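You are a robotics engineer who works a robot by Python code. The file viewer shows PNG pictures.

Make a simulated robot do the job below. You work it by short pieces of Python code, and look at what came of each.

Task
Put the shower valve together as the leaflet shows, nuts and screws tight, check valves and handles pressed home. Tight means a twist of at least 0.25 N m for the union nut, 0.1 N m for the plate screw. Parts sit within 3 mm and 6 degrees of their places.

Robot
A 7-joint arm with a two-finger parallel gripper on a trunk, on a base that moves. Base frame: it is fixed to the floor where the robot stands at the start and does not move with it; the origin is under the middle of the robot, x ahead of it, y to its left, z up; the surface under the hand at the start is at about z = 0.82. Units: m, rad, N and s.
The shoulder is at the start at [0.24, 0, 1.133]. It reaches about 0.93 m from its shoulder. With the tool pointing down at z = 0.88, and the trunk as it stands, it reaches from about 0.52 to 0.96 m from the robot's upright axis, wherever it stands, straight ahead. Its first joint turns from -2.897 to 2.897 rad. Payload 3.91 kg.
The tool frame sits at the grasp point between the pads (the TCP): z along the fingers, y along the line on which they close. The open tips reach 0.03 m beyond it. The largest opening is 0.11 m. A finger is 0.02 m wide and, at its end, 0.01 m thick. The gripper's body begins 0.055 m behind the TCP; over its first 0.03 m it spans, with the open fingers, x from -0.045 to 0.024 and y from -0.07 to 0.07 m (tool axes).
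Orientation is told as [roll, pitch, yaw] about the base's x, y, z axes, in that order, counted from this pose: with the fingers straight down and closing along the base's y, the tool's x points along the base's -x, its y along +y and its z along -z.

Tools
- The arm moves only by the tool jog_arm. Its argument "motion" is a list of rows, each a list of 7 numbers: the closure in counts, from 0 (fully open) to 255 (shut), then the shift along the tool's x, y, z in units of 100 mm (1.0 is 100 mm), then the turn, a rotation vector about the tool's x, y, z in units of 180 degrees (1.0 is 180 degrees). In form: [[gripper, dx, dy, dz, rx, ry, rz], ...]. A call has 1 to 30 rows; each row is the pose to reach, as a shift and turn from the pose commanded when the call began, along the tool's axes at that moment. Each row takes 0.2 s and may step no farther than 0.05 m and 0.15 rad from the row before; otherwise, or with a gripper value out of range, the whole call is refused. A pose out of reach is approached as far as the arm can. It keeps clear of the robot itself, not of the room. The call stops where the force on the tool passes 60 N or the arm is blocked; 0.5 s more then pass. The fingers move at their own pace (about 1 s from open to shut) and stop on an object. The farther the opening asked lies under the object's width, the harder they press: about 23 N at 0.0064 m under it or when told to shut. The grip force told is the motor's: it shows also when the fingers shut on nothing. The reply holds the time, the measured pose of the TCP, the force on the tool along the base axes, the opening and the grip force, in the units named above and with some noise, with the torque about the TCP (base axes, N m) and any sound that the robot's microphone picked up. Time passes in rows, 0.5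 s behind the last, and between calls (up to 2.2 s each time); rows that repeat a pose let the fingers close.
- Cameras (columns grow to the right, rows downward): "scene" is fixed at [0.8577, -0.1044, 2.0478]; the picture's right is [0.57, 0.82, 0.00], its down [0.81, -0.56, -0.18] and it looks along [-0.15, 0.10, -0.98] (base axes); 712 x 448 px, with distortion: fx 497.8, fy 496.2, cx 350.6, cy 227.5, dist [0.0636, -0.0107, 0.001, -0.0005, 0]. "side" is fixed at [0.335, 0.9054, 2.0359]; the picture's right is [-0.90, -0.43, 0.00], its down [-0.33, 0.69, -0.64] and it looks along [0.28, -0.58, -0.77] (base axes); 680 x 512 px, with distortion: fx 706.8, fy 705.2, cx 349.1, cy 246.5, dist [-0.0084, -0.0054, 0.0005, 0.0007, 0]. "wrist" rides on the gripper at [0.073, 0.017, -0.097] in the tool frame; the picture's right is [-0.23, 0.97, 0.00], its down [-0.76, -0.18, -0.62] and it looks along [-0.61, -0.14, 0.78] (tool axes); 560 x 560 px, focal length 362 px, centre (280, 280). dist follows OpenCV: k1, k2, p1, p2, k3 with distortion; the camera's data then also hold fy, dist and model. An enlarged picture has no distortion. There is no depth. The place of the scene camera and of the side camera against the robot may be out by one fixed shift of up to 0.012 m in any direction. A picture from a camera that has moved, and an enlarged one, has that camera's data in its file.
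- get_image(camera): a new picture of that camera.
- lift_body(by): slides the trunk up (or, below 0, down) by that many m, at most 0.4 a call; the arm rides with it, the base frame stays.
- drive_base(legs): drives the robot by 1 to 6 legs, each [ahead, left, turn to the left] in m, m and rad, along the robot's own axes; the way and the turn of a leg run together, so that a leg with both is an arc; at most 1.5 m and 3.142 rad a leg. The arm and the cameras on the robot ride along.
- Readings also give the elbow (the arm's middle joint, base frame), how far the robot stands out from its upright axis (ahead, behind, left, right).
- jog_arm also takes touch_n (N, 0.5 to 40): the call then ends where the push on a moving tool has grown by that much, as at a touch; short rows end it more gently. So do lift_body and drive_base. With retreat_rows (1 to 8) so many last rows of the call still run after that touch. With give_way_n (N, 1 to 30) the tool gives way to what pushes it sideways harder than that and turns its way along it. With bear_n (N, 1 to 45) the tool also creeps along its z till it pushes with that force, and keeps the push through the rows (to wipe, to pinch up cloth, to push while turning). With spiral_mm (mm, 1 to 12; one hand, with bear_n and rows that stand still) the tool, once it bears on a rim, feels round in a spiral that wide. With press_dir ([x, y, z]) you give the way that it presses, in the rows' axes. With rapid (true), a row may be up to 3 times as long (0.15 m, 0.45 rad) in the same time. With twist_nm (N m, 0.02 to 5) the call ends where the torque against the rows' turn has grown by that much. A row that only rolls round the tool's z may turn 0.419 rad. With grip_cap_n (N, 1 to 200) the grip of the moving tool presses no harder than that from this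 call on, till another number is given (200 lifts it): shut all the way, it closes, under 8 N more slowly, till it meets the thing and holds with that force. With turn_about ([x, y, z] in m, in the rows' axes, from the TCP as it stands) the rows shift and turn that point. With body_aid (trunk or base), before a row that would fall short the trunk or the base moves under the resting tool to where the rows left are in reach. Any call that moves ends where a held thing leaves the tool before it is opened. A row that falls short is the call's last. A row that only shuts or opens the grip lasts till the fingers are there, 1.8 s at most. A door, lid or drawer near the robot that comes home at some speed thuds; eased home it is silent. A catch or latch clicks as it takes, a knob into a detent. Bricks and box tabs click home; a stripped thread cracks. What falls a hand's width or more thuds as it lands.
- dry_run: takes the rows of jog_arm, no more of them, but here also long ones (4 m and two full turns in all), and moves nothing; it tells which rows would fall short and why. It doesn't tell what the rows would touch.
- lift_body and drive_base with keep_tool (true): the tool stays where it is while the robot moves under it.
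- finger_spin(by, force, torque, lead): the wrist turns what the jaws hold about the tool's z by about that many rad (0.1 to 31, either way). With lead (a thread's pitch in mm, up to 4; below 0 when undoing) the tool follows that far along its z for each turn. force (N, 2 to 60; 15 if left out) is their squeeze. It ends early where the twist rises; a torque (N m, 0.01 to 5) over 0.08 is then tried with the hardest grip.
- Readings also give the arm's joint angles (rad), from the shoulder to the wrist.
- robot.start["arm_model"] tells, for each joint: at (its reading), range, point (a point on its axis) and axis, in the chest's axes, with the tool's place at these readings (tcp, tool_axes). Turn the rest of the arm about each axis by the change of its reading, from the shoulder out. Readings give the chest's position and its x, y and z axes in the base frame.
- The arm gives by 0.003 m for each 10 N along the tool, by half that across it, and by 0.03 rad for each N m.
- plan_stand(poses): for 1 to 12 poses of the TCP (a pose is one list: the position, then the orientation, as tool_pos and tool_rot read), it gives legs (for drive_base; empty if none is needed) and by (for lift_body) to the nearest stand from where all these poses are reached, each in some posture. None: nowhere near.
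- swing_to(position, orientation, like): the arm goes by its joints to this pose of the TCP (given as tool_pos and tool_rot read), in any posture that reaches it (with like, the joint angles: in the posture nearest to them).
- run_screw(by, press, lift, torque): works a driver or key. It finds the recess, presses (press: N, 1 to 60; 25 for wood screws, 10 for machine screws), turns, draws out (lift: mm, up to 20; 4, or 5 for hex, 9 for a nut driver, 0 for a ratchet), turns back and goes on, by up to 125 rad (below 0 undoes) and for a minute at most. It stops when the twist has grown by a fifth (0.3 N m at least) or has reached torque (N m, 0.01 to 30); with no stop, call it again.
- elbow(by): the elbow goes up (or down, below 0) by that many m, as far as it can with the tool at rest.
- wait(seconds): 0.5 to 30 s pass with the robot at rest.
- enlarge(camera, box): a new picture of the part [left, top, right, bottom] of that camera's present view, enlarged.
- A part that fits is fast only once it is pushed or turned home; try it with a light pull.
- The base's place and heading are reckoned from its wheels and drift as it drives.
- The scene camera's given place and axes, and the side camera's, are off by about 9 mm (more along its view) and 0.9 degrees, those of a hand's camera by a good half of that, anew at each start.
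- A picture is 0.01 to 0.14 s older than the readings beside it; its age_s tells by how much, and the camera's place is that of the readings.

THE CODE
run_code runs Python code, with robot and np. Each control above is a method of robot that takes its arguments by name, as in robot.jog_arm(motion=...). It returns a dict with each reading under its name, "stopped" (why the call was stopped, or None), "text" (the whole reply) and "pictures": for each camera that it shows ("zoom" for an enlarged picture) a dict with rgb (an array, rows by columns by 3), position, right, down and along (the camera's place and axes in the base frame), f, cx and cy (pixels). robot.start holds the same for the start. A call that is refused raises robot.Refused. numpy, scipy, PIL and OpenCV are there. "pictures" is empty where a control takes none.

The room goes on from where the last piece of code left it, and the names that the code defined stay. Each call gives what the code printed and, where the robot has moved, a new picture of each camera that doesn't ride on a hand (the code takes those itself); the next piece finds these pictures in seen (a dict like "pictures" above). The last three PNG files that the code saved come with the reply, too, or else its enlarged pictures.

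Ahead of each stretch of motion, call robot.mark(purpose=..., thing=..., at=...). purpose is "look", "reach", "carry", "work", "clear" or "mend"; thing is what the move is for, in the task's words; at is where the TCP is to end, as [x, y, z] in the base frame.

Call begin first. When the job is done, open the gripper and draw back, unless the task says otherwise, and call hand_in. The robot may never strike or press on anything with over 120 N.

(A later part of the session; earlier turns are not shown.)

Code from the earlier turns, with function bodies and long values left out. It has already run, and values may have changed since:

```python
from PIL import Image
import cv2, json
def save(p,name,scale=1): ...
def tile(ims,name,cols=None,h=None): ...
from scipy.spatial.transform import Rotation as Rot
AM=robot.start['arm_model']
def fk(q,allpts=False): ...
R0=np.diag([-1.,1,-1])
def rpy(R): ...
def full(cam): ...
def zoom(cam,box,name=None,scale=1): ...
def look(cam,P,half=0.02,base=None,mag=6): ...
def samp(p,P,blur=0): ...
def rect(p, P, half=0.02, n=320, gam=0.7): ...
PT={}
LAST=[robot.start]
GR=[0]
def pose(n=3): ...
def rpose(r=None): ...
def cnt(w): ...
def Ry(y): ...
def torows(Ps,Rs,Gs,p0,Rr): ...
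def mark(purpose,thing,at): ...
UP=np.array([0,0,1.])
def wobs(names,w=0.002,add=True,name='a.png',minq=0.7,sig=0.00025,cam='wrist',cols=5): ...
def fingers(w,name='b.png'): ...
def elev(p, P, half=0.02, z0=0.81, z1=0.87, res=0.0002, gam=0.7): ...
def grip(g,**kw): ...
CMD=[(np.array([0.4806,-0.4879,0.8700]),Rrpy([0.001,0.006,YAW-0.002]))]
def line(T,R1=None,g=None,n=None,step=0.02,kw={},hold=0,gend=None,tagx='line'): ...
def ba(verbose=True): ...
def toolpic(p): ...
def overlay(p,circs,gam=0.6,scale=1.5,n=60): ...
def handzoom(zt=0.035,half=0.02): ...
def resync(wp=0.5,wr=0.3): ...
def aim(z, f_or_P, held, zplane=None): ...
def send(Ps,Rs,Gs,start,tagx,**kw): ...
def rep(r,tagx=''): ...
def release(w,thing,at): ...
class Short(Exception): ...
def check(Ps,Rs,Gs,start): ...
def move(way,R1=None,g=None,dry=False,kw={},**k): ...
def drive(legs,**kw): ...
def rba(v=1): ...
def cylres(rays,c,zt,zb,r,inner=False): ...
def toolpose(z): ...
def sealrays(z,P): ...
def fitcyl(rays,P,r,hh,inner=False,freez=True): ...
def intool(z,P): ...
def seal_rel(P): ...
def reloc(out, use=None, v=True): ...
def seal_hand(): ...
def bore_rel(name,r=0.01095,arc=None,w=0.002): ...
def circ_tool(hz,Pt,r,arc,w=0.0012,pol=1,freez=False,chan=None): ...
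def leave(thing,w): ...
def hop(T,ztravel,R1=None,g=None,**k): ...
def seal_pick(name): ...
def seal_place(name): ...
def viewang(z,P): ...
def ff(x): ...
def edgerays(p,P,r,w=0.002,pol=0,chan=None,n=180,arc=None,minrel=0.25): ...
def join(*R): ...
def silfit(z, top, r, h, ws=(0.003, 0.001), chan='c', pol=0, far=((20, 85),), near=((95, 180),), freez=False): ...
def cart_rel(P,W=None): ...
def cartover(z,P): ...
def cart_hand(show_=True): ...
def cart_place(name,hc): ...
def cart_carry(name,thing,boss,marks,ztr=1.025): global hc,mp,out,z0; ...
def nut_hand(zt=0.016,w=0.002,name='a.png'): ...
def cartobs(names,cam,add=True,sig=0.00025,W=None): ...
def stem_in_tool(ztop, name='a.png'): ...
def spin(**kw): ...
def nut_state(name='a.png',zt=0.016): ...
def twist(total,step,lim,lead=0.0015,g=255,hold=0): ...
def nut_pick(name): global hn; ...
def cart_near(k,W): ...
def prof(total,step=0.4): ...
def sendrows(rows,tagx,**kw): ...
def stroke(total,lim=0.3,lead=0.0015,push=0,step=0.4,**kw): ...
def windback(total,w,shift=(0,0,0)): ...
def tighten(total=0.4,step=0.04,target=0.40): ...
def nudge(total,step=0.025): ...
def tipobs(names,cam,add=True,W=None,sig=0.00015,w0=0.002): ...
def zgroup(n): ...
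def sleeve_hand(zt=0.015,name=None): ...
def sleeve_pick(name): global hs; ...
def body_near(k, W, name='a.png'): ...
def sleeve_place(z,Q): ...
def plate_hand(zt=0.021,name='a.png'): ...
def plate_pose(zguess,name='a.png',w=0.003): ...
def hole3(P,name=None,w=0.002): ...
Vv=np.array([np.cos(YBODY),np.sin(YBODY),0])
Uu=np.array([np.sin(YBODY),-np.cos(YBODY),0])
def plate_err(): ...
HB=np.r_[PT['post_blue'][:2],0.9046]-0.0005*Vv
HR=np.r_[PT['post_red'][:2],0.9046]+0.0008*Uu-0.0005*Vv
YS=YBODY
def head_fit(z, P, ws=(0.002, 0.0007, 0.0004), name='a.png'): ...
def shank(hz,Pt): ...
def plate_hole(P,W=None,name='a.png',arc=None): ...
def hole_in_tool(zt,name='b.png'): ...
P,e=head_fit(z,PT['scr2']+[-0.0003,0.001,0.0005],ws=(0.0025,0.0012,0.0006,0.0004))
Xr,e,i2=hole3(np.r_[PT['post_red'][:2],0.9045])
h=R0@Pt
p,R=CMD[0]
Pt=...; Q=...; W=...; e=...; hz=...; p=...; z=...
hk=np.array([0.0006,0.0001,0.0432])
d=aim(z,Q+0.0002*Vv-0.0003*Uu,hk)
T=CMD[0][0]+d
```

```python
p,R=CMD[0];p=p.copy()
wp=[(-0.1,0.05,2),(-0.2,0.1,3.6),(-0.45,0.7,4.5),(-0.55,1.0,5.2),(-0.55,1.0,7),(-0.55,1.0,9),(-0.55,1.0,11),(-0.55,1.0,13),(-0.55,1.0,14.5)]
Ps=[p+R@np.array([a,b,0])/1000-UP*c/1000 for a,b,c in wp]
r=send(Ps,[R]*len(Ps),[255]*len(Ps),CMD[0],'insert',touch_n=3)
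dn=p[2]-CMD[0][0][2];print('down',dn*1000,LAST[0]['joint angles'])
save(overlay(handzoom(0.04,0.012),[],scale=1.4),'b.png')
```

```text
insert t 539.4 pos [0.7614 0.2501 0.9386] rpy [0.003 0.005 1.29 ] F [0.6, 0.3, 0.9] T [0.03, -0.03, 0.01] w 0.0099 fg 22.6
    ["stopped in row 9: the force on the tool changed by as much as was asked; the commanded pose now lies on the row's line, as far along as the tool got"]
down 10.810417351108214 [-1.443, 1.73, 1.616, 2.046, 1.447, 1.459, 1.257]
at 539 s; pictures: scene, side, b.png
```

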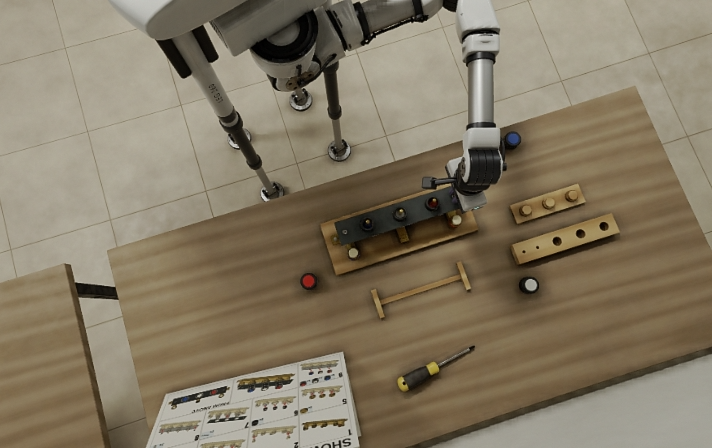

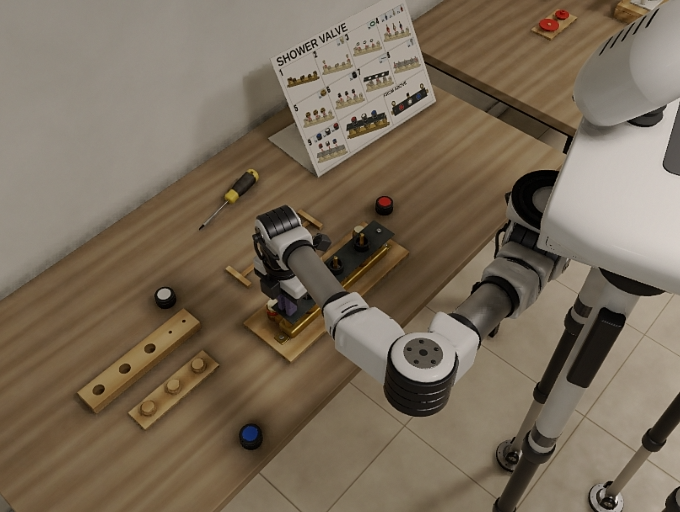

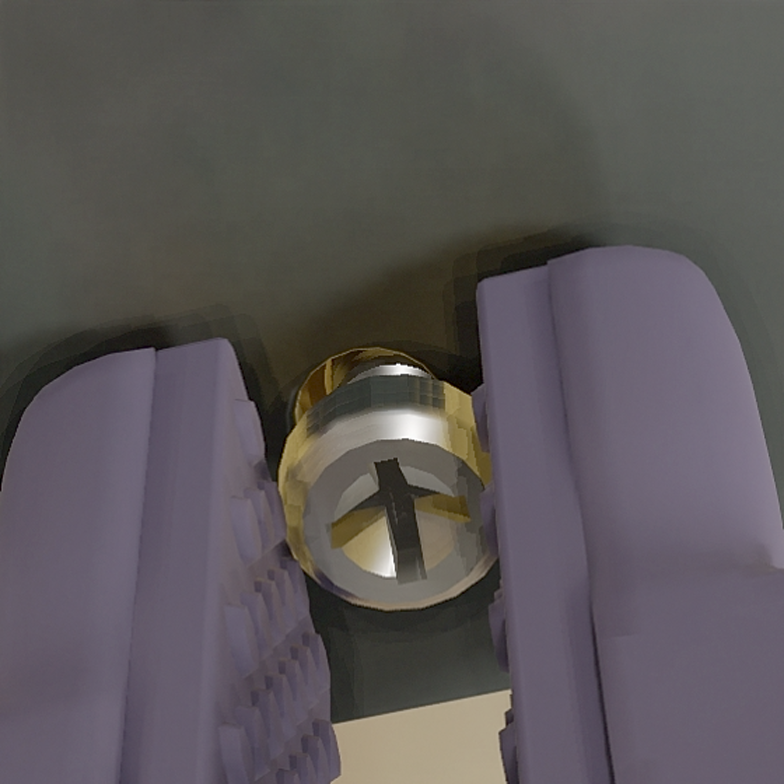

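```python
mark('work','plate screw',HR+UP*0.031)
r,TURN=stroke(2.8-LAST[0]['joint angles'][6],lim=0.12,lead=0.001,push=0.0005)
ims=[handzoom(0.03,0.012)]
for i in range(5):
    if r['stopped']: break
    F=np.array(LAST[0]['contact_force']);p,R=CMD[0]
    sh=R.T@np.r_[F[:2]*0.00008,0] if np.linalg.norm(F[:2])>3 else np.zeros(3)
    lead=0.001 if p[2]>0.9358 else 0.0
    windback(LAST[0]['joint angles'][6]+2.83,0.019,shift=sh)
    r,t=stroke(2.83-LAST[0]['joint angles'][6],lim=0.11,lead=lead);TURN+=t;ims.append(handzoom(0.03,0.012))
print(TURN,CMD[0][0]);tile(ims,'a.png',3,h=380)
```

```text
stroke t 541.1 pos [0.7621 0.2487 0.9378] rpy [-0.001  0.002 -0.25 ] F [-0.2, -0.2, -0.2] T [0.03, 0.01, 0.01] w 0.0099 fg 22.4
   turned 1.532 q7 2.789
back t 546.1 pos [0.7613 0.2504 0.9374] rpy [-0.001 -0.004 -0.918] F [-0.1, 0.4, -0.8] T [0.01, 0.01, 0.02] w 0.0096 fg 23.4
   turned -5.568 q7 -2.779
stroke t 549.7 pos [0.762  0.2496 0.9391] rpy [ 0.001  0.005 -0.247] F [-0.9, 0.4, 0.1] T [0.02, 0.03, 0.04] w 0.0096 fg 22.8
   turned 5.563 q7 2.784
back t 554.7 pos [0.7623 0.2496 0.9389] rpy [-0.006  0.    -0.912] F [-0.4, -0.2, 0.2] T [-0.03, 0.02, 0.02] w 0.0096 fg 23.0
   turned -5.57 q7 -2.786
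stroke t 558.3 pos [0.7616 0.2493 0.9365] rpy [-0.004  0.003 -0.248] F [0.2, 0.0, 0.1] T [0.01, 0.04, 0.01] w 0.0096 fg 23.0
   turned 5.572 q7 2.786
back t 563.1 pos [0.7613 0.2495 0.9364] rpy [ 0.     0.    -0.912] F [-0.6, 0.5, 0.0] T [-0.03, 0.01, 0.0] w 0.0096 fg 23.1
   turned -5.573 q7 -2.787
stroke t 567.1 pos [0.7609 0.2494 0.9364] rpy [-0.005  0.003 -0.248] F [0.0, -0.5, -0.4] T [-0.02, 0.03, -0.03] w 0.0096 fg 23.1
   turned 5.574 q7 2.787
back t 572.8 pos [0.7609 0.2498 0.9377] rpy [-0.004 -0.003 -0.909] F [0.9, 0.5, 1.9] T [-0.02, 0.03, -0.01] w 0.0096 fg 22.2
   turned -5.578 q7 -2.791
stroke t 576.4 pos [0.7617 0.25   0.9374] rpy [-0.003  0.001 -0.252] F [0.0, -0.6, -0.2] T [0.02, -0.01, -0.01] w 0.0094 fg 23.2
   turned 5.584 q7 2.793
back t 581.4 pos [0.7616 0.2501 0.9372] rpy [ 0.002  0.    -0.91 ] F [-0.4, 0.0, 0.6] T [-0.01, 0.07, 0.0] w 0.0092 fg 23.1
   turned -5.589 q7 -2.796
stroke t 585.5 pos [0.7617 0.2499 0.9356] rpy [-0.003  0.006 -0.251] F [-1.0, 0.7, -2.7] T [0.03, 0.0, -0.02] w 0.0092 fg 22.2
   turned 5.587 q7 2.791
29.412 [0.761  0.25   0.9352]
at 586 s; pictures: scene, side, a.png
```

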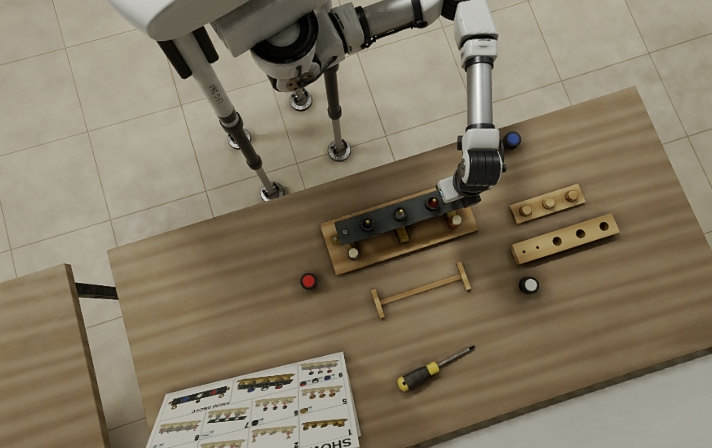

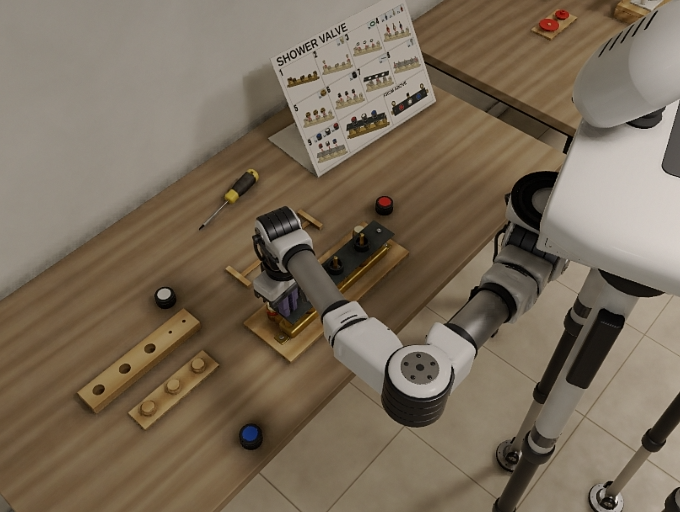

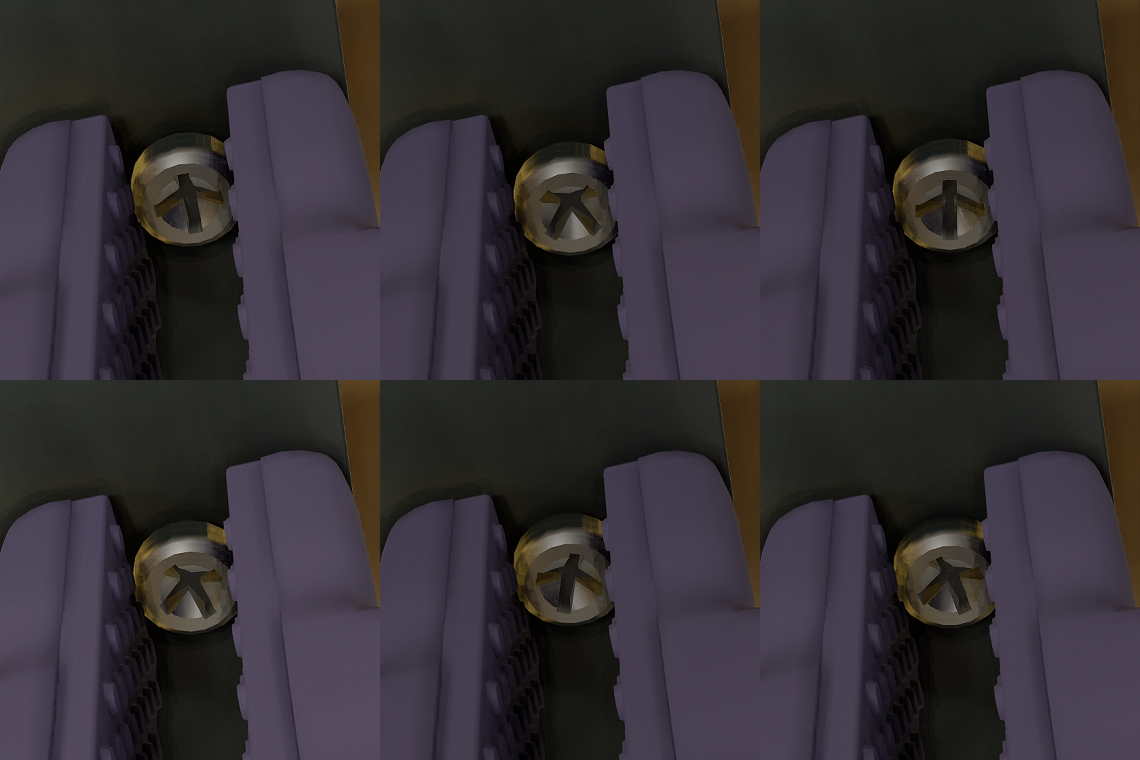

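```python
windback(LAST[0]['joint angles'][6]+2.83,0.019,shift=(0,0,0.0004))
a=handzoom(0.03,0.012)
r,t=stroke(2.83-LAST[0]['joint angles'][6],lim=0.075,lead=0.0);TURN+=t
tile([a,handzoom(0.03,0.012)],'a.png',h=450);print(TURN)
```

```text
back t 591.0 pos [0.76   0.2503 0.9373] rpy [-0.004 -0.006 -0.913] F [-0.4, -0.1, 1.1] T [0.01, 0.02, -0.01] w 0.0092 fg 22.6
   turned -5.577 q7 -2.786
stroke t 593.8 pos [0.7614 0.2489 0.9356] rpy [-0.003 -0.002  2.295] F [-0.6, 1.2, -0.8] T [0.02, 0.04, 0.04] w 0.0092 fg 23.0
    ['stopped in row 10: the torque grew by the amount asked; the commanded pose is now the measured one']
   turned 3.032 q7 0.246
32.444
at 594 s; pictures: scene, side, a.png
```

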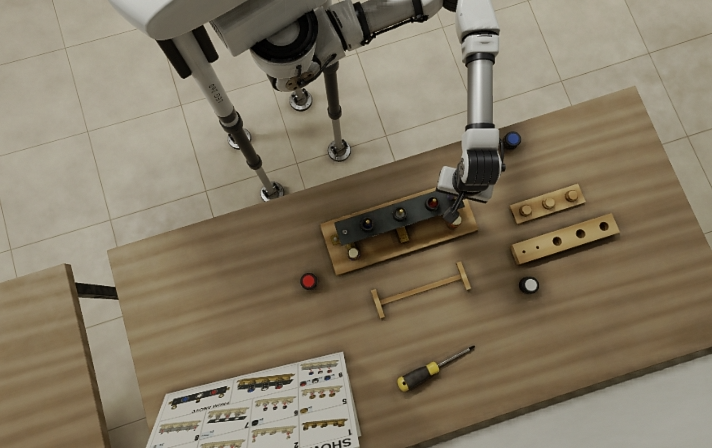

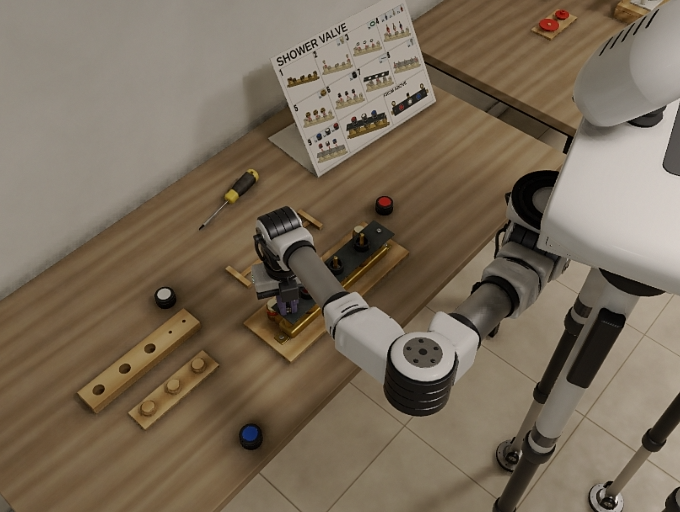

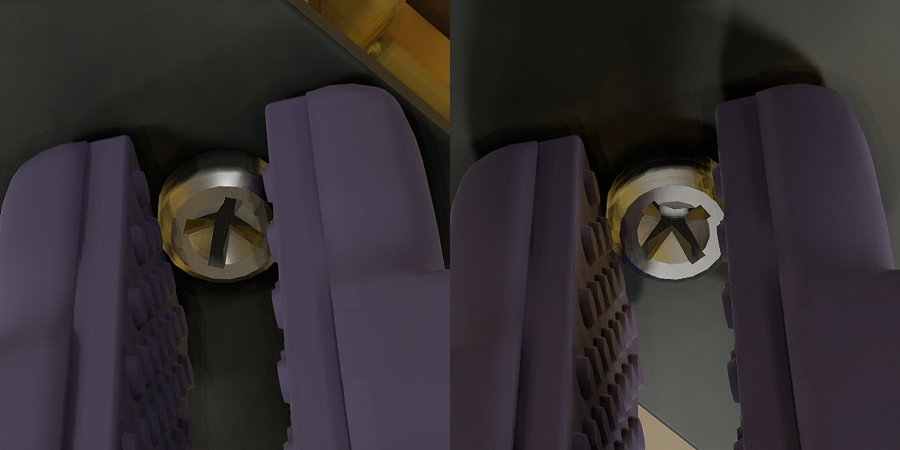

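```python
zc=look('scene',[1.06,0.0,0.835],0.11);zs=look('side',[1.06,0.0,0.835],0.12)
DT=PT['drv_tip'].copy();DN=PT['drv_neck'].copy();ax=(DT-DN)/np.linalg.norm(DT-DN);print(ax,np.arctan2(ax[1],ax[0]))
def along(p,O,ax,l0,l1,half=0.025,res=0.0002,gam=0.6,grid=True):
    # section through the axis, facing the camera
    e=np.cross(ax,O-p['position']);e/=np.linalg.norm(e);l=np.arange(l0,l1,res);h=np.arange(half,-half,-res)
    im=np.ascontiguousarray((255*(samp(p,O+l[None,:,None]*ax+h[:,None,None]*e)/255)**gam).astype(np.uint8))
    for t in np.arange(np.ceil(l0*100)/100,l1,0.01):
        x=int(round((t-l0)/res));cv2.line(im,(x,0),(x,8),(0,255,255),1);cv2.putText(im,f'{t*1000:.0f}',(x-10,20),0,0.35,(0,255,255),1)
    im[len(h)//2,::6]=(255,0,0)
    for s in (-0.02,-0.01,0.01,0.02): im[int(round((half-s)/res)),::12]=(0,255,255)
    return im
Image.fromarray(np.vstack([along(zc,DT,ax,-0.22,0.01,res=0.00018),along(zs,DT,ax,-0.22,0.01,res=0.00018)])).save('a.png')
tile([look('scene',DT,0.01),look('side',DT,0.01)],'b.png',h=450)
```

```text
[ 0.1377  0.9882 -0.0676] 1.4323255874997023
at 594 s; pictures: a.png, b.png
```

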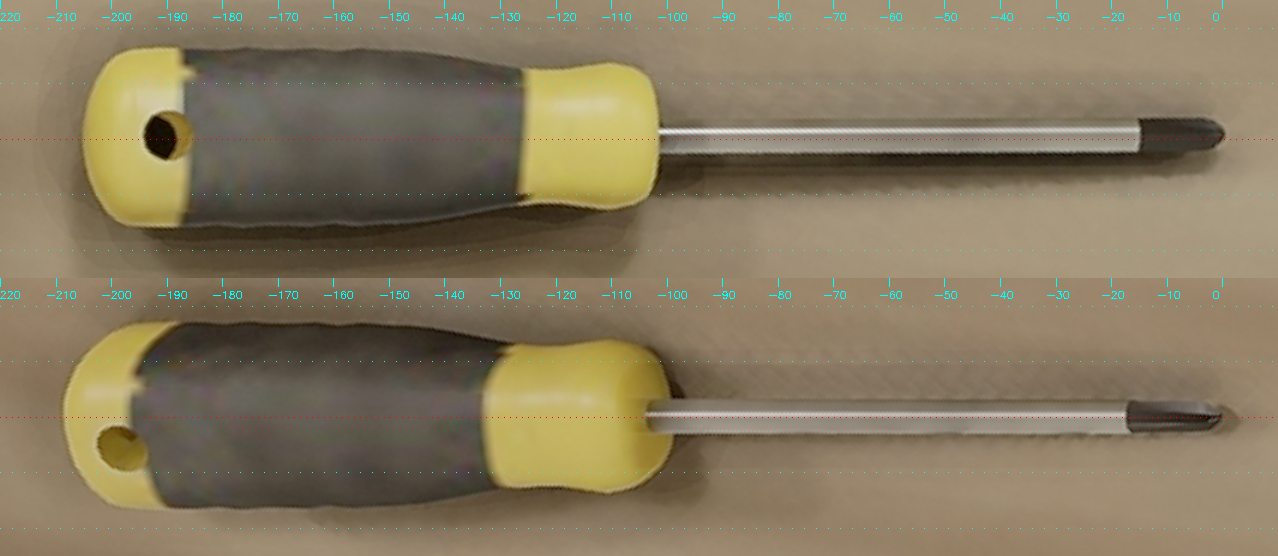

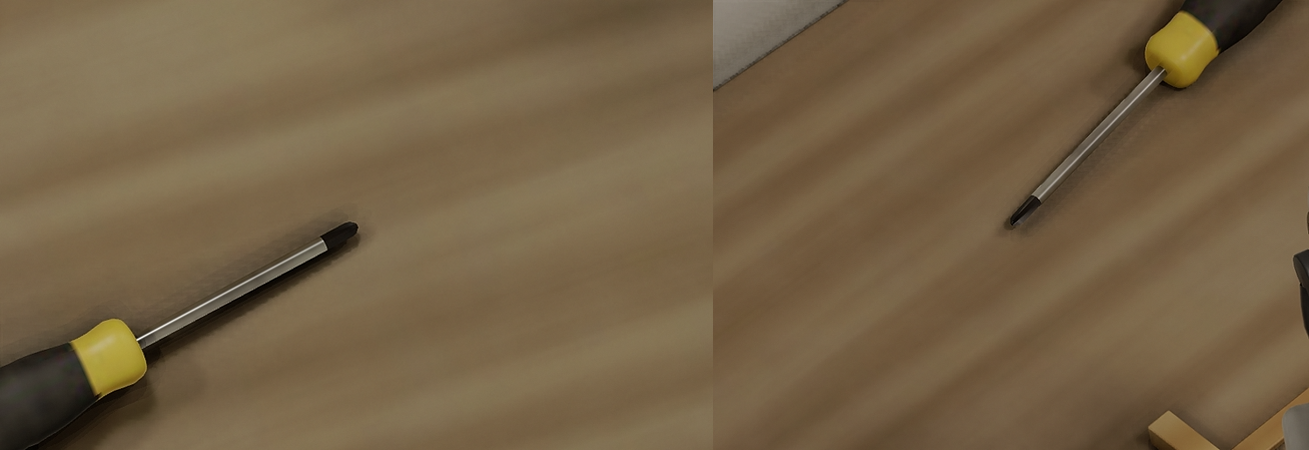

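```python
import inspect
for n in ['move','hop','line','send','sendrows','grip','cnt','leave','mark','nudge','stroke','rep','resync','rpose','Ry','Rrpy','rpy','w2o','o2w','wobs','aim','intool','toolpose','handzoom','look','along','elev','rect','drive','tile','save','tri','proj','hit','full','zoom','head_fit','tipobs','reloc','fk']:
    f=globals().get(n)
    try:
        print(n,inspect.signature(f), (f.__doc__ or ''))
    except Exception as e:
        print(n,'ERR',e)
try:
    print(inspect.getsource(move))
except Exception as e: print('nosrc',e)
print(CMD[0],GR)
print(LAST[0]['text'])
a=full('scene'); b=full('side')
tile([a['rgb'],b['rgb']],'ov.png',2,560)
```

```text
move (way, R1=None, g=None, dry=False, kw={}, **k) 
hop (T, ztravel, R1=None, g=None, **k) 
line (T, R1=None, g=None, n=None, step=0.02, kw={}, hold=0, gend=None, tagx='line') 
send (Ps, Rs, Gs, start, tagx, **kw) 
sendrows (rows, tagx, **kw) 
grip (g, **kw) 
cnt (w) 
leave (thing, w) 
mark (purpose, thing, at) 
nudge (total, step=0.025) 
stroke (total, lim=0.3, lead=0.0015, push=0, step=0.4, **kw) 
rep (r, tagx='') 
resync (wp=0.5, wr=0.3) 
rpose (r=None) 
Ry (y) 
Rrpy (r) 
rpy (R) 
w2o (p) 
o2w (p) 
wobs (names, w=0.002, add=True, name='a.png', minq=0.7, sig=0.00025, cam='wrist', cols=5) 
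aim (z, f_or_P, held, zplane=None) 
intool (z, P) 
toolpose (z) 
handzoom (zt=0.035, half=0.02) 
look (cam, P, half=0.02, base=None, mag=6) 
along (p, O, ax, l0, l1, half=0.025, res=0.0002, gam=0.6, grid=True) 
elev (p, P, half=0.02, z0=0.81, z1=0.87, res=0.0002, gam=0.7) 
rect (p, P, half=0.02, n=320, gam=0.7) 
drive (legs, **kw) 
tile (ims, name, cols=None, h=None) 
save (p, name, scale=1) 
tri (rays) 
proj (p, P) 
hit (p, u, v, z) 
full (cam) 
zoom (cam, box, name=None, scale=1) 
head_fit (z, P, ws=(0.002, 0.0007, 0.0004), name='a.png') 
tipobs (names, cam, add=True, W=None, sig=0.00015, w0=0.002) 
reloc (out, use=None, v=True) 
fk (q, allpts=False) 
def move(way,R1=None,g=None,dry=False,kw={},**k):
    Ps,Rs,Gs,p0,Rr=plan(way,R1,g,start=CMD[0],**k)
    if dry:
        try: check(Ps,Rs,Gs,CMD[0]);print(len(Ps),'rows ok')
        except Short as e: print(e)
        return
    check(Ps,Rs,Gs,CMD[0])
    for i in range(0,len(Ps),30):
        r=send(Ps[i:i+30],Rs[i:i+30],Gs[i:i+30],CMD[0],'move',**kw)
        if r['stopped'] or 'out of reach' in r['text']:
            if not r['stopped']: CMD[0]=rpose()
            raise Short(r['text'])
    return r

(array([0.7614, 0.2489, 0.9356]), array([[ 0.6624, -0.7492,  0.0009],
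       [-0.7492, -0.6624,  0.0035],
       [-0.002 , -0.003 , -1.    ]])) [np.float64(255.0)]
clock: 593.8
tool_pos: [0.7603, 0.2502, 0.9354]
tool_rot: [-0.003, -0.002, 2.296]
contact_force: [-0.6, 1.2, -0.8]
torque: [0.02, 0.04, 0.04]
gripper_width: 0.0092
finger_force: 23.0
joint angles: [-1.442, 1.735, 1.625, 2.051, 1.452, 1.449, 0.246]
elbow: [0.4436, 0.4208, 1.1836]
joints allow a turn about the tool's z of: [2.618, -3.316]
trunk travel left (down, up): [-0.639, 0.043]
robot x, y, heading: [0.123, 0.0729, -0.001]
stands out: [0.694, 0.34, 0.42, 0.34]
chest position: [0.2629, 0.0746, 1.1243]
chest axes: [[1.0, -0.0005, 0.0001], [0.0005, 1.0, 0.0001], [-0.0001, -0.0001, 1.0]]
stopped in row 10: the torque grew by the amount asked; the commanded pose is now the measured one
at 594 s; pictures: ov.png
```

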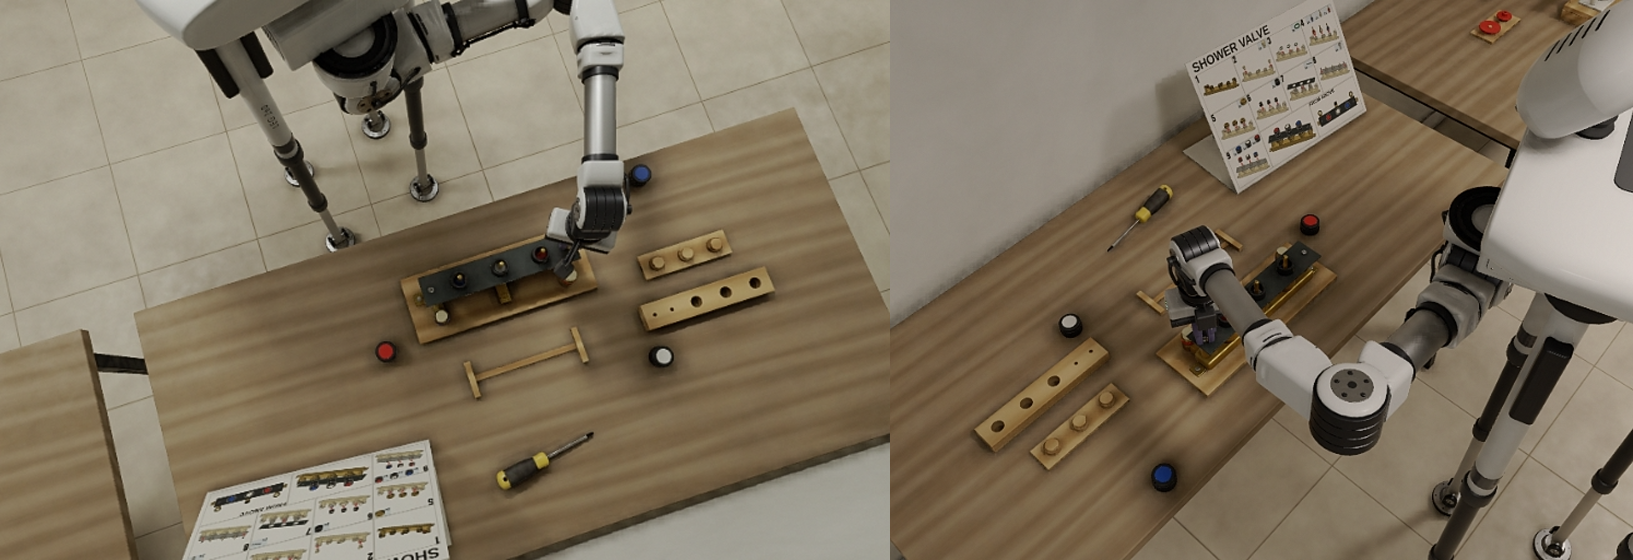

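```python
zs=look('scene',DT-ax*0.1,0.13); zd=look('side',DT-ax*0.1,0.13)
zl=zoom('side',[270,0,450,180])
tile([zs['rgb'],zd['rgb'],zl['rgb']],'a.png',3,560)
tile([along(zs,DT,ax,-0.215,0.01),along(zd,DT,ax,-0.215,0.01)],'b.png',1)
```

```text
at 594 s; pictures: b.png
```

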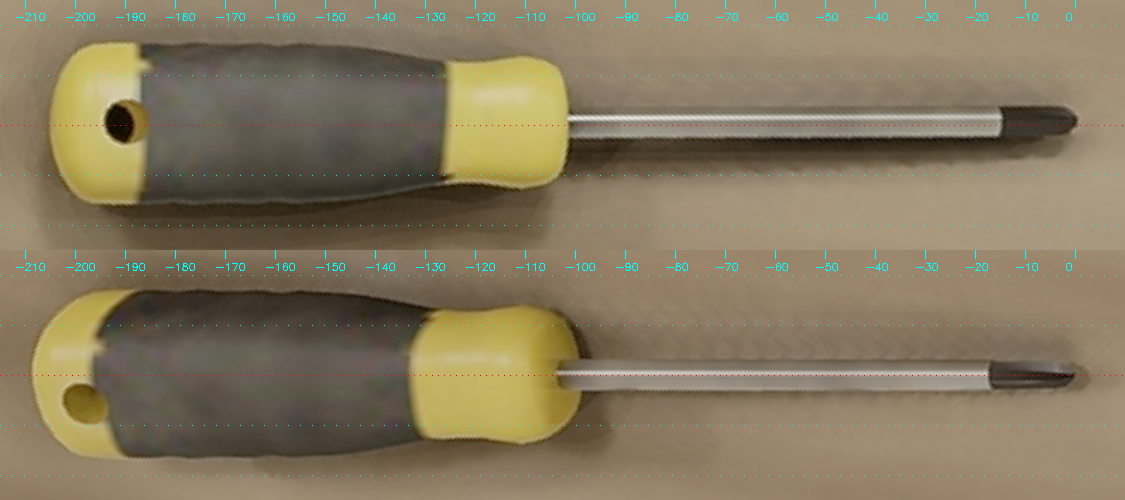

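```python
print(AM.keys())
JR=np.array([j['range'] for j in AM['joints']]) if 'joints' in AM else None
print(JR)
qn=np.array(LAST[0]['joint angles']);CH=np.array(LAST[0]['chest position'])
p,Rt,pts=fk(qn,True);print(p+CH,np.round(pts+CH,3))
print(robot.dry_run(motion=[[255,0,0,-0.5,0,0,0]]))
```

```text
dict_keys(['at', 'range', 'point', 'axis', 'slides', 'tcp', 'tool_axes'])
None
[0.7591 0.251  0.9362] [[0.363 0.075 1.224]
 [0.363 0.075 1.124]
 [0.377 0.18  1.142]
 [0.444 0.423 1.181]
 [0.558 0.387 1.171]
 [0.759 0.25  1.141]
 [0.759 0.251 1.071]]
{'stopped': None, 'text': 'every row is in reach', 'every row is in reach': '', 'pictures': {}}
at 594 s; pictures: scene, side
```

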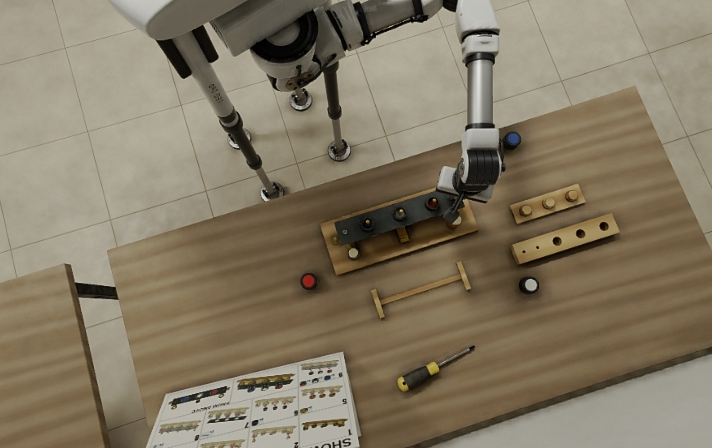

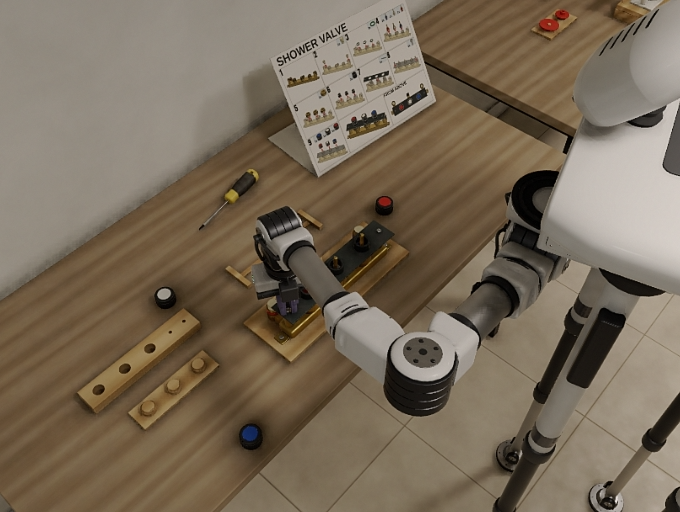

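```python
JR=np.array(AM['range']);print(JR)
def ik(P,R,q,it=200):
    q=q.copy()
    for _ in range(it):
        p,Rt=fk(q);e=np.r_[P-CH-p,0.3*Rot.from_matrix(R@Rt.T).as_rotvec()]
        if np.linalg.norm(e)<1e-4: break
        J=np.zeros((6,7))
        for i in range(7):
            d=np.zeros(7);d[i]=1e-5;p2,R2=fk(q+d);J[:,i]=np.r_[p2-p,0.3*Rot.from_matrix(R2@Rt.T).as_rotvec()]/1e-5
        dq=J.T@np.linalg.solve(J@J.T+1e-4*np.eye(6),e);q+=dq*min(1,0.1/np.abs(dq).max())
    return q,np.linalg.norm(e)
def Rlev(az):
    z=np.array([np.cos(az),np.sin(az),0]);x=UP;return np.c_[x,np.cross(z,x),z]
def follow(q,P0,Ra,P1,Rb,n=10):
    rv=Rot.from_matrix(Ra.T@Rb).as_rotvec();qs=[]
    for t in np.linspace(0,1,n+1)[1:]:
        q,e=ik(P0+(P1-P0)*t,Ra@Rot.from_rotvec(rv*t).as_matrix(),q);qs.append(q)
    return q,e,np.array(qs)
G=DT-0.165*ax;Pg=np.r_[G[:2],0.854];Rg=Ry(1.432)
print('wrist dist',np.linalg.norm(Pg+UP*0.205-(CH)-np.array([0.1,0,0])))
q1,e,_=follow(qn,*CMD[0],Pg,Rg);print('grasp',np.round(q1,2),e,np.round(fk(q1,True)[2][3]+CH,3))
for nm in ['post_red','post_blue']:
  for az in [-0.9,-1.2,-1.5,-1.8,-2.1,-2.4]:
    P=np.r_[PT[nm][:2],1.074]-0.016*Rlev(az)[:,2]
    q2,e,qs=follow(q1,Pg,Rg,P,Rlev(az),14);pts=fk(q2,True)[2]+CH
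    print(nm,az,np.round(q2,2),round(e,4),'elbow',np.round(pts[3],2),'wrist',np.round(pts[5],2),'lim',np.round(np.minimum(qs-JR[:,0],JR[:,1]-qs).min(),2))
hop(Pg,1.0,Rg,cnt(0.055),dry=True)
```

```text
[[-2.8623  2.8623]
 [-1.1519  2.1642]
 [-2.5656  2.5656]
 [ 0.0349  2.5656]
 [-2.8623  2.8623]
 [-2.0071  2.0071]
 [-3.002   3.002 ]]
wrist dist 0.7084982292729654
grasp [-0.1   1.51  1.69  0.6   1.5   1.45  1.21] 8.59650435196958e-06 [0.724 0.077 1.099]
post_red -0.9 [-1.87  0.88  1.23  2.04  0.87  1.1   0.95] 0.0 elbow [0.31 0.36 0.9 ] wrist [0.62 0.42 1.07] lim 0.53
post_red -1.2 [-1.69  0.95  1.16  1.81  0.68  1.37  1.09] 0.0 elbow [0.36 0.38 0.93] wrist [0.68 0.46 1.07] lim 0.6
post_red -1.5 [-1.51  1.05  1.14  1.6   0.53  1.64  1.19] 0.0 elbow [0.41 0.39 0.96] wrist [0.75 0.47 1.07] lim 0.37
post_red -1.8 [-1.35  1.14  1.15  1.4   0.41  1.91  1.26] 0.0 elbow [0.47 0.39 0.99] wrist [0.81 0.46 1.07] lim 0.1
post_red -2.1 [-1.19  1.22  1.2   1.22  0.32  2.16  1.32] 0.0001 elbow [0.52 0.38 1.01] wrist [0.87 0.44 1.07] lim -0.16
post_red -2.4 [-1.05  1.3   1.27  1.1   0.23  2.4   1.37] 0.0 elbow [0.57 0.36 1.04] wrist [0.92 0.4  1.07] lim -0.4
post_blue -0.9 [-1.94  0.94  1.72  2.74  1.66  0.54  0.27] 0.0 elbow [0.29 0.36 0.91] wrist [0.55 0.16 1.07] lim -0.18
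post_blue -1.2 [-1.8   0.82  1.55  2.55  1.15  0.83  0.68] 0.0 elbow [0.34 0.34 0.88] wrist [0.61 0.2  1.07] lim 0.01
post_blue -1.5 [-1.59  0.81  1.4   2.36  0.89  1.08  0.86] 0.0 elbow [0.39 0.34 0.88] wrist [0.67 0.21 1.07] lim 0.21
post_blue -1.8 [-1.37  0.87  1.31  2.17  0.69  1.3   0.99] 0.0 elbow [0.45 0.34 0.9 ] wrist [0.74 0.21 1.07] lim 0.4
post_blue -2.1 [-1.17  0.95  1.26  1.99  0.54  1.52  1.09] 0.0 elbow [0.51 0.34 0.92] wrist [0.8  0.18 1.07] lim 0.47
post_blue -2.4 [-1.    1.03  1.26  1.84  0.41  1.73  1.16] 0.0 elbow [0.56 0.32 0.95] wrist [0.85 0.14 1.07] lim 0.26
18 rows ok
at 594 s; pictures: scene, side
```

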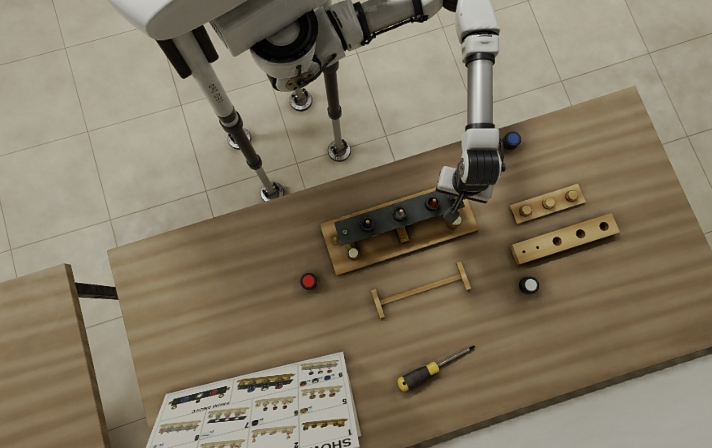

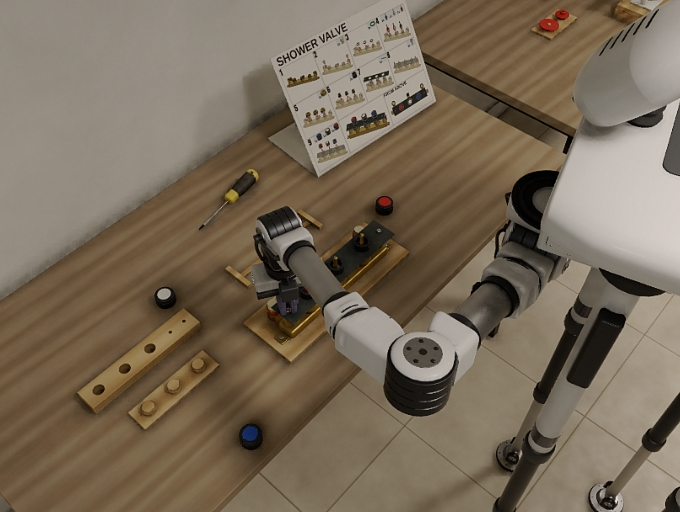

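```python
Pb=np.r_[PT['post_blue'][:2],0.9088]
ims=[]
for cam in ['scene','side']:
    st=[rect(look(cam,Pb,0.01),Pb,0.008,400,0.8).astype(float) for _ in range(6)]
    ims.append(np.mean(st,0).astype(np.uint8))
for cam in ['scene','side']:
    st=[along(look(cam,DT-ax*0.01,0.01),DT,ax,-0.02,0.004,half=0.008,res=0.00004).astype(float) for _ in range(6)]
    ims.append(np.mean(st,0).astype(np.uint8))
tile(ims[:2],'a.png',2);tile(ims[2:],'b.png',2)
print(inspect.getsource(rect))
```

```text
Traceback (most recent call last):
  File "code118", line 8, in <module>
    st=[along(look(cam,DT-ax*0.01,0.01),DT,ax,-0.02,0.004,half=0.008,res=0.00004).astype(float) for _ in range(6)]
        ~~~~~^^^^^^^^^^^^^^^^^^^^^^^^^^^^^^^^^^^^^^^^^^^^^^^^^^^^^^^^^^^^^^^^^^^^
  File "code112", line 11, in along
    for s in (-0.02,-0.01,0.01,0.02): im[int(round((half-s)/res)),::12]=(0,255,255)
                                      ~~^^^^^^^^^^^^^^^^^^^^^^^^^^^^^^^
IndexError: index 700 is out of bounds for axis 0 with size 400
at 594 s; pictures: 903_zoom.png, 904_zoom.png, 905_zoom.png
```

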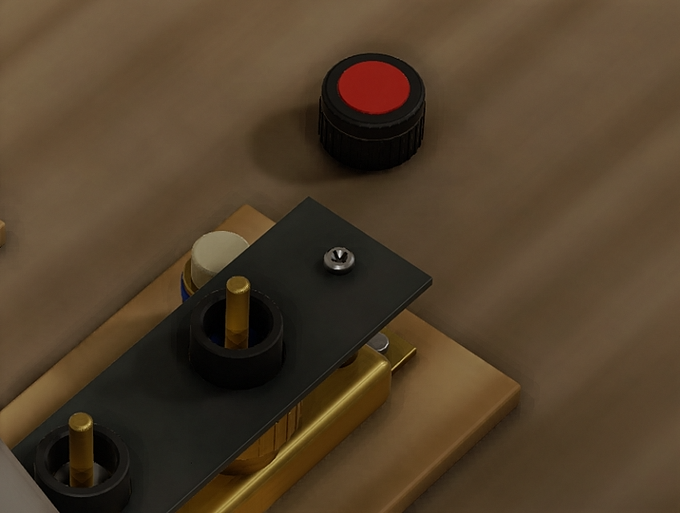

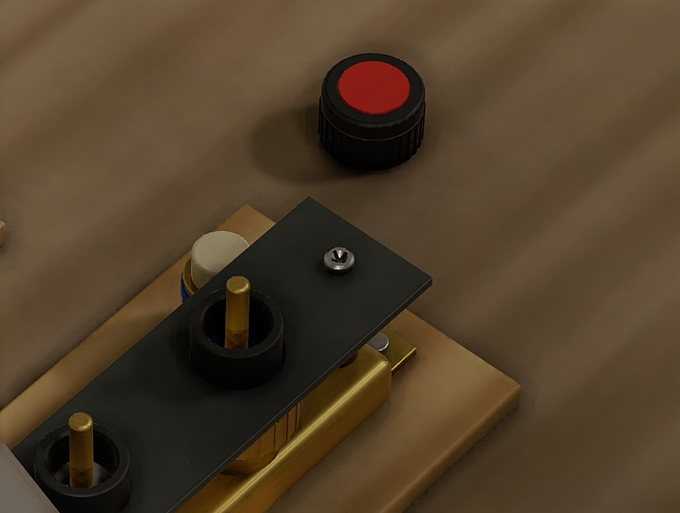

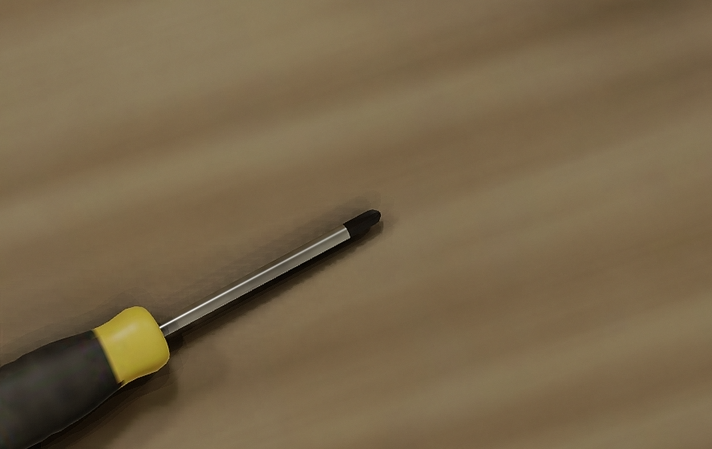

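```python
def sect(p,O,ax,l0,l1,half,res,gam=0.5):
    e=np.cross(ax,O-p['position']);e/=np.linalg.norm(e);l=np.arange(l0,l1,res);h=np.arange(half,-half,-res)
    return 255*(samp(p,O+l[None,:,None]*ax+h[:,None,None]*e)/255)**gam
ims=ims[:2]
for cam in ['scene','side']:
    st=[sect(look(cam,DT-ax*0.01,0.01),DT,ax,-0.02,0.004,0.008,0.00004) for _ in range(6)]
    ims.append(np.mean(st,0).astype(np.uint8))
tile(ims[:2],'a.png',2);tile(ims[2:],'b.png',2)
```

```text
at 594 s; pictures: a.png, b.png
```

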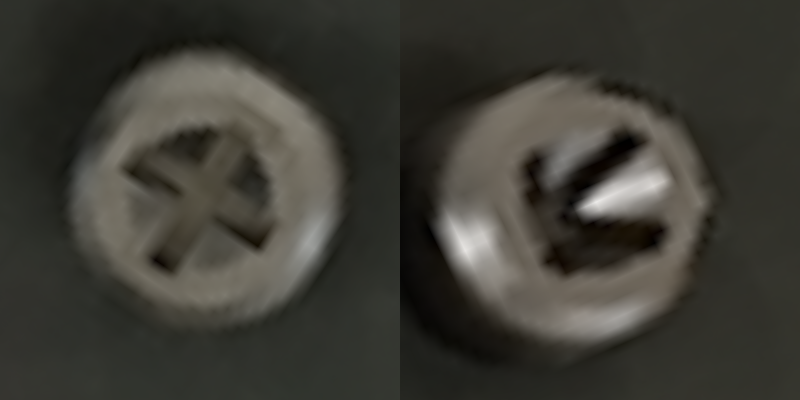

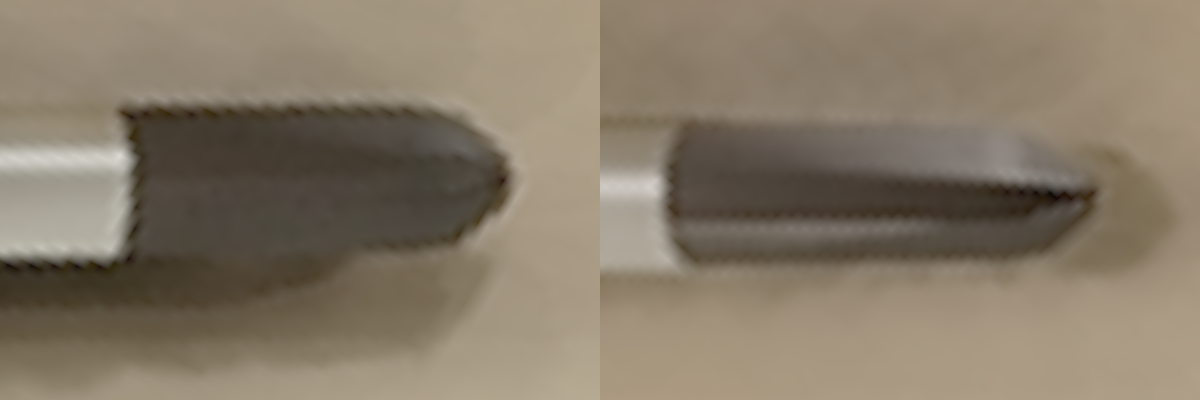

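```python
Pr=np.r_[PT['post_red'][:2],0.9088]
T=np.r_[CMD[0][0][:2],0.99]
mark('clear','plate screw',T);grip(cnt(0.024))
line(T,step=0.016)
ims=[]
for cam in ['wrist','scene','side']:
    W=full(cam) if cam=='wrist' else None
    st=[rect(look(cam,Pr,0.01,W),Pr,0.008,400,0.8).astype(float) for _ in range(4)]
    ims.append(np.mean(st,0).astype(np.uint8))
tile(ims,'a.png',3)
```

```text
grip t 594.6 pos [0.7615 0.2488 0.9356] rpy [-0.003 -0.002  2.295] F [0.0, -0.3, -0.1] T [0.0, 0.0, 0.01] w 0.0242 fg 0.0
    ['mean force: [-0.49, 0.21, -0.17]']
line t 595.8 pos [0.7618 0.2498 0.9906] rpy [-0.003 -0.002  2.295] F [0.7, -0.5, -0.7] T [0.01, -0.02, -0.01] w 0.0242 fg 0.0
at 596 s; pictures: scene, side, a.png
```

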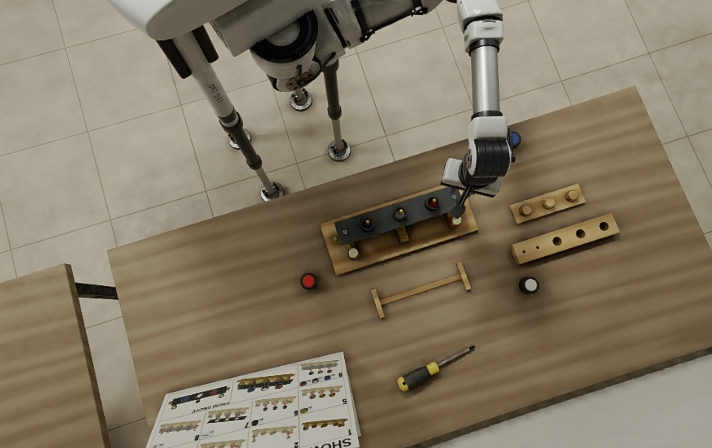

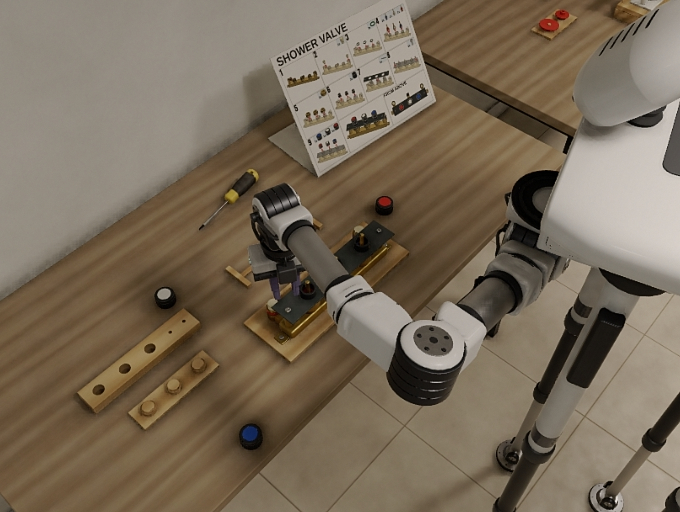

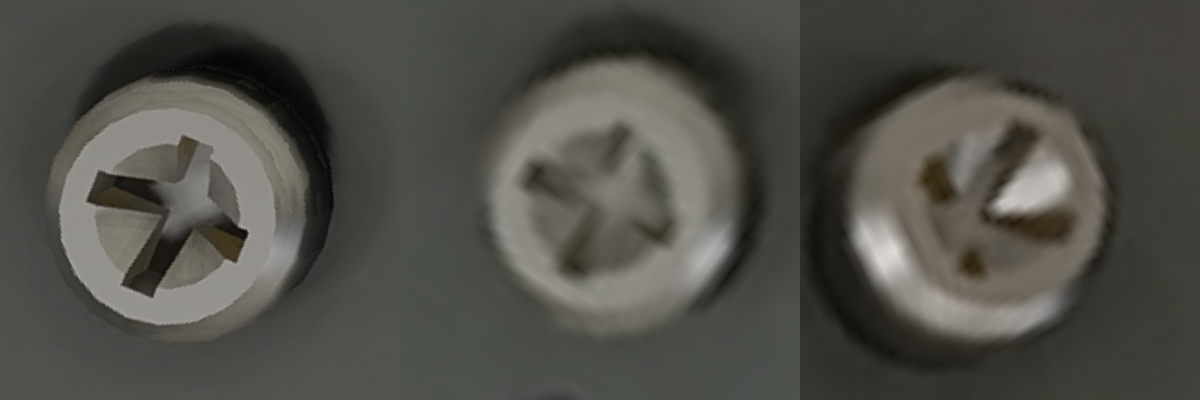

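```python
ax=ax/np.linalg.norm(ax)
xg=-ax;zg=-UP-(-UP@xg)*xg;zg/=np.linalg.norm(zg);yg=np.cross(zg,xg)
th=0.05;zg2=zg*np.cos(th)-yg*np.sin(th);Rg=np.c_[xg,np.cross(zg2,xg),zg2]
print(np.round(Rg,3),rpy(Rg))
G=DT-0.168*ax;Pg=G-0.019*Rg[:,2];Ph=Pg-0.055*Rg[:,2]
way=[np.r_[0.83,0.18,1.005],np.r_[Ph[:2]+[-0.01,0.01],1.0],Ph]
move(way+[Pg],Rg,cnt(0.048),dry=True,rad=0.07)
mark('reach','screwdriver',Pg)
move(way,Rg,cnt(0.048),rad=0.07,acc=0.014)
print(LAST[0]['joint angles'],LAST[0]['elbow'])
W=full('wrist');save(W,'w.png')
z=look('wrist',DT-0.15*ax,0.06,W)
print(intool(z,G),intool(z,DT))
tile([along(z,DT,ax,-0.215,-0.08)],'b.png',1)
```

```text
[[-0.138 -0.99   0.04 ]
 [-0.988  0.135 -0.074]
 [ 0.068 -0.05  -0.996]] [-0.05    0.0677  1.4323]
16 rows ok
move t 599.3 pos [ 1.0514 -0.0609  0.9109] rpy [-0.045  0.068  1.431] F [-0.6, -0.6, -0.1] T [0.02, -0.01, 0.01] w 0.0484 fg 0.0
[-0.227, 1.59, 1.651, 0.805, 1.459, 1.456, 1.134] [0.7218, 0.1204, 1.1276]
[ 0.001  -0.0022  0.0743] [-0.167  -0.0028  0.0744]
at 599 s; pictures: scene, side, w.png, b.png
```

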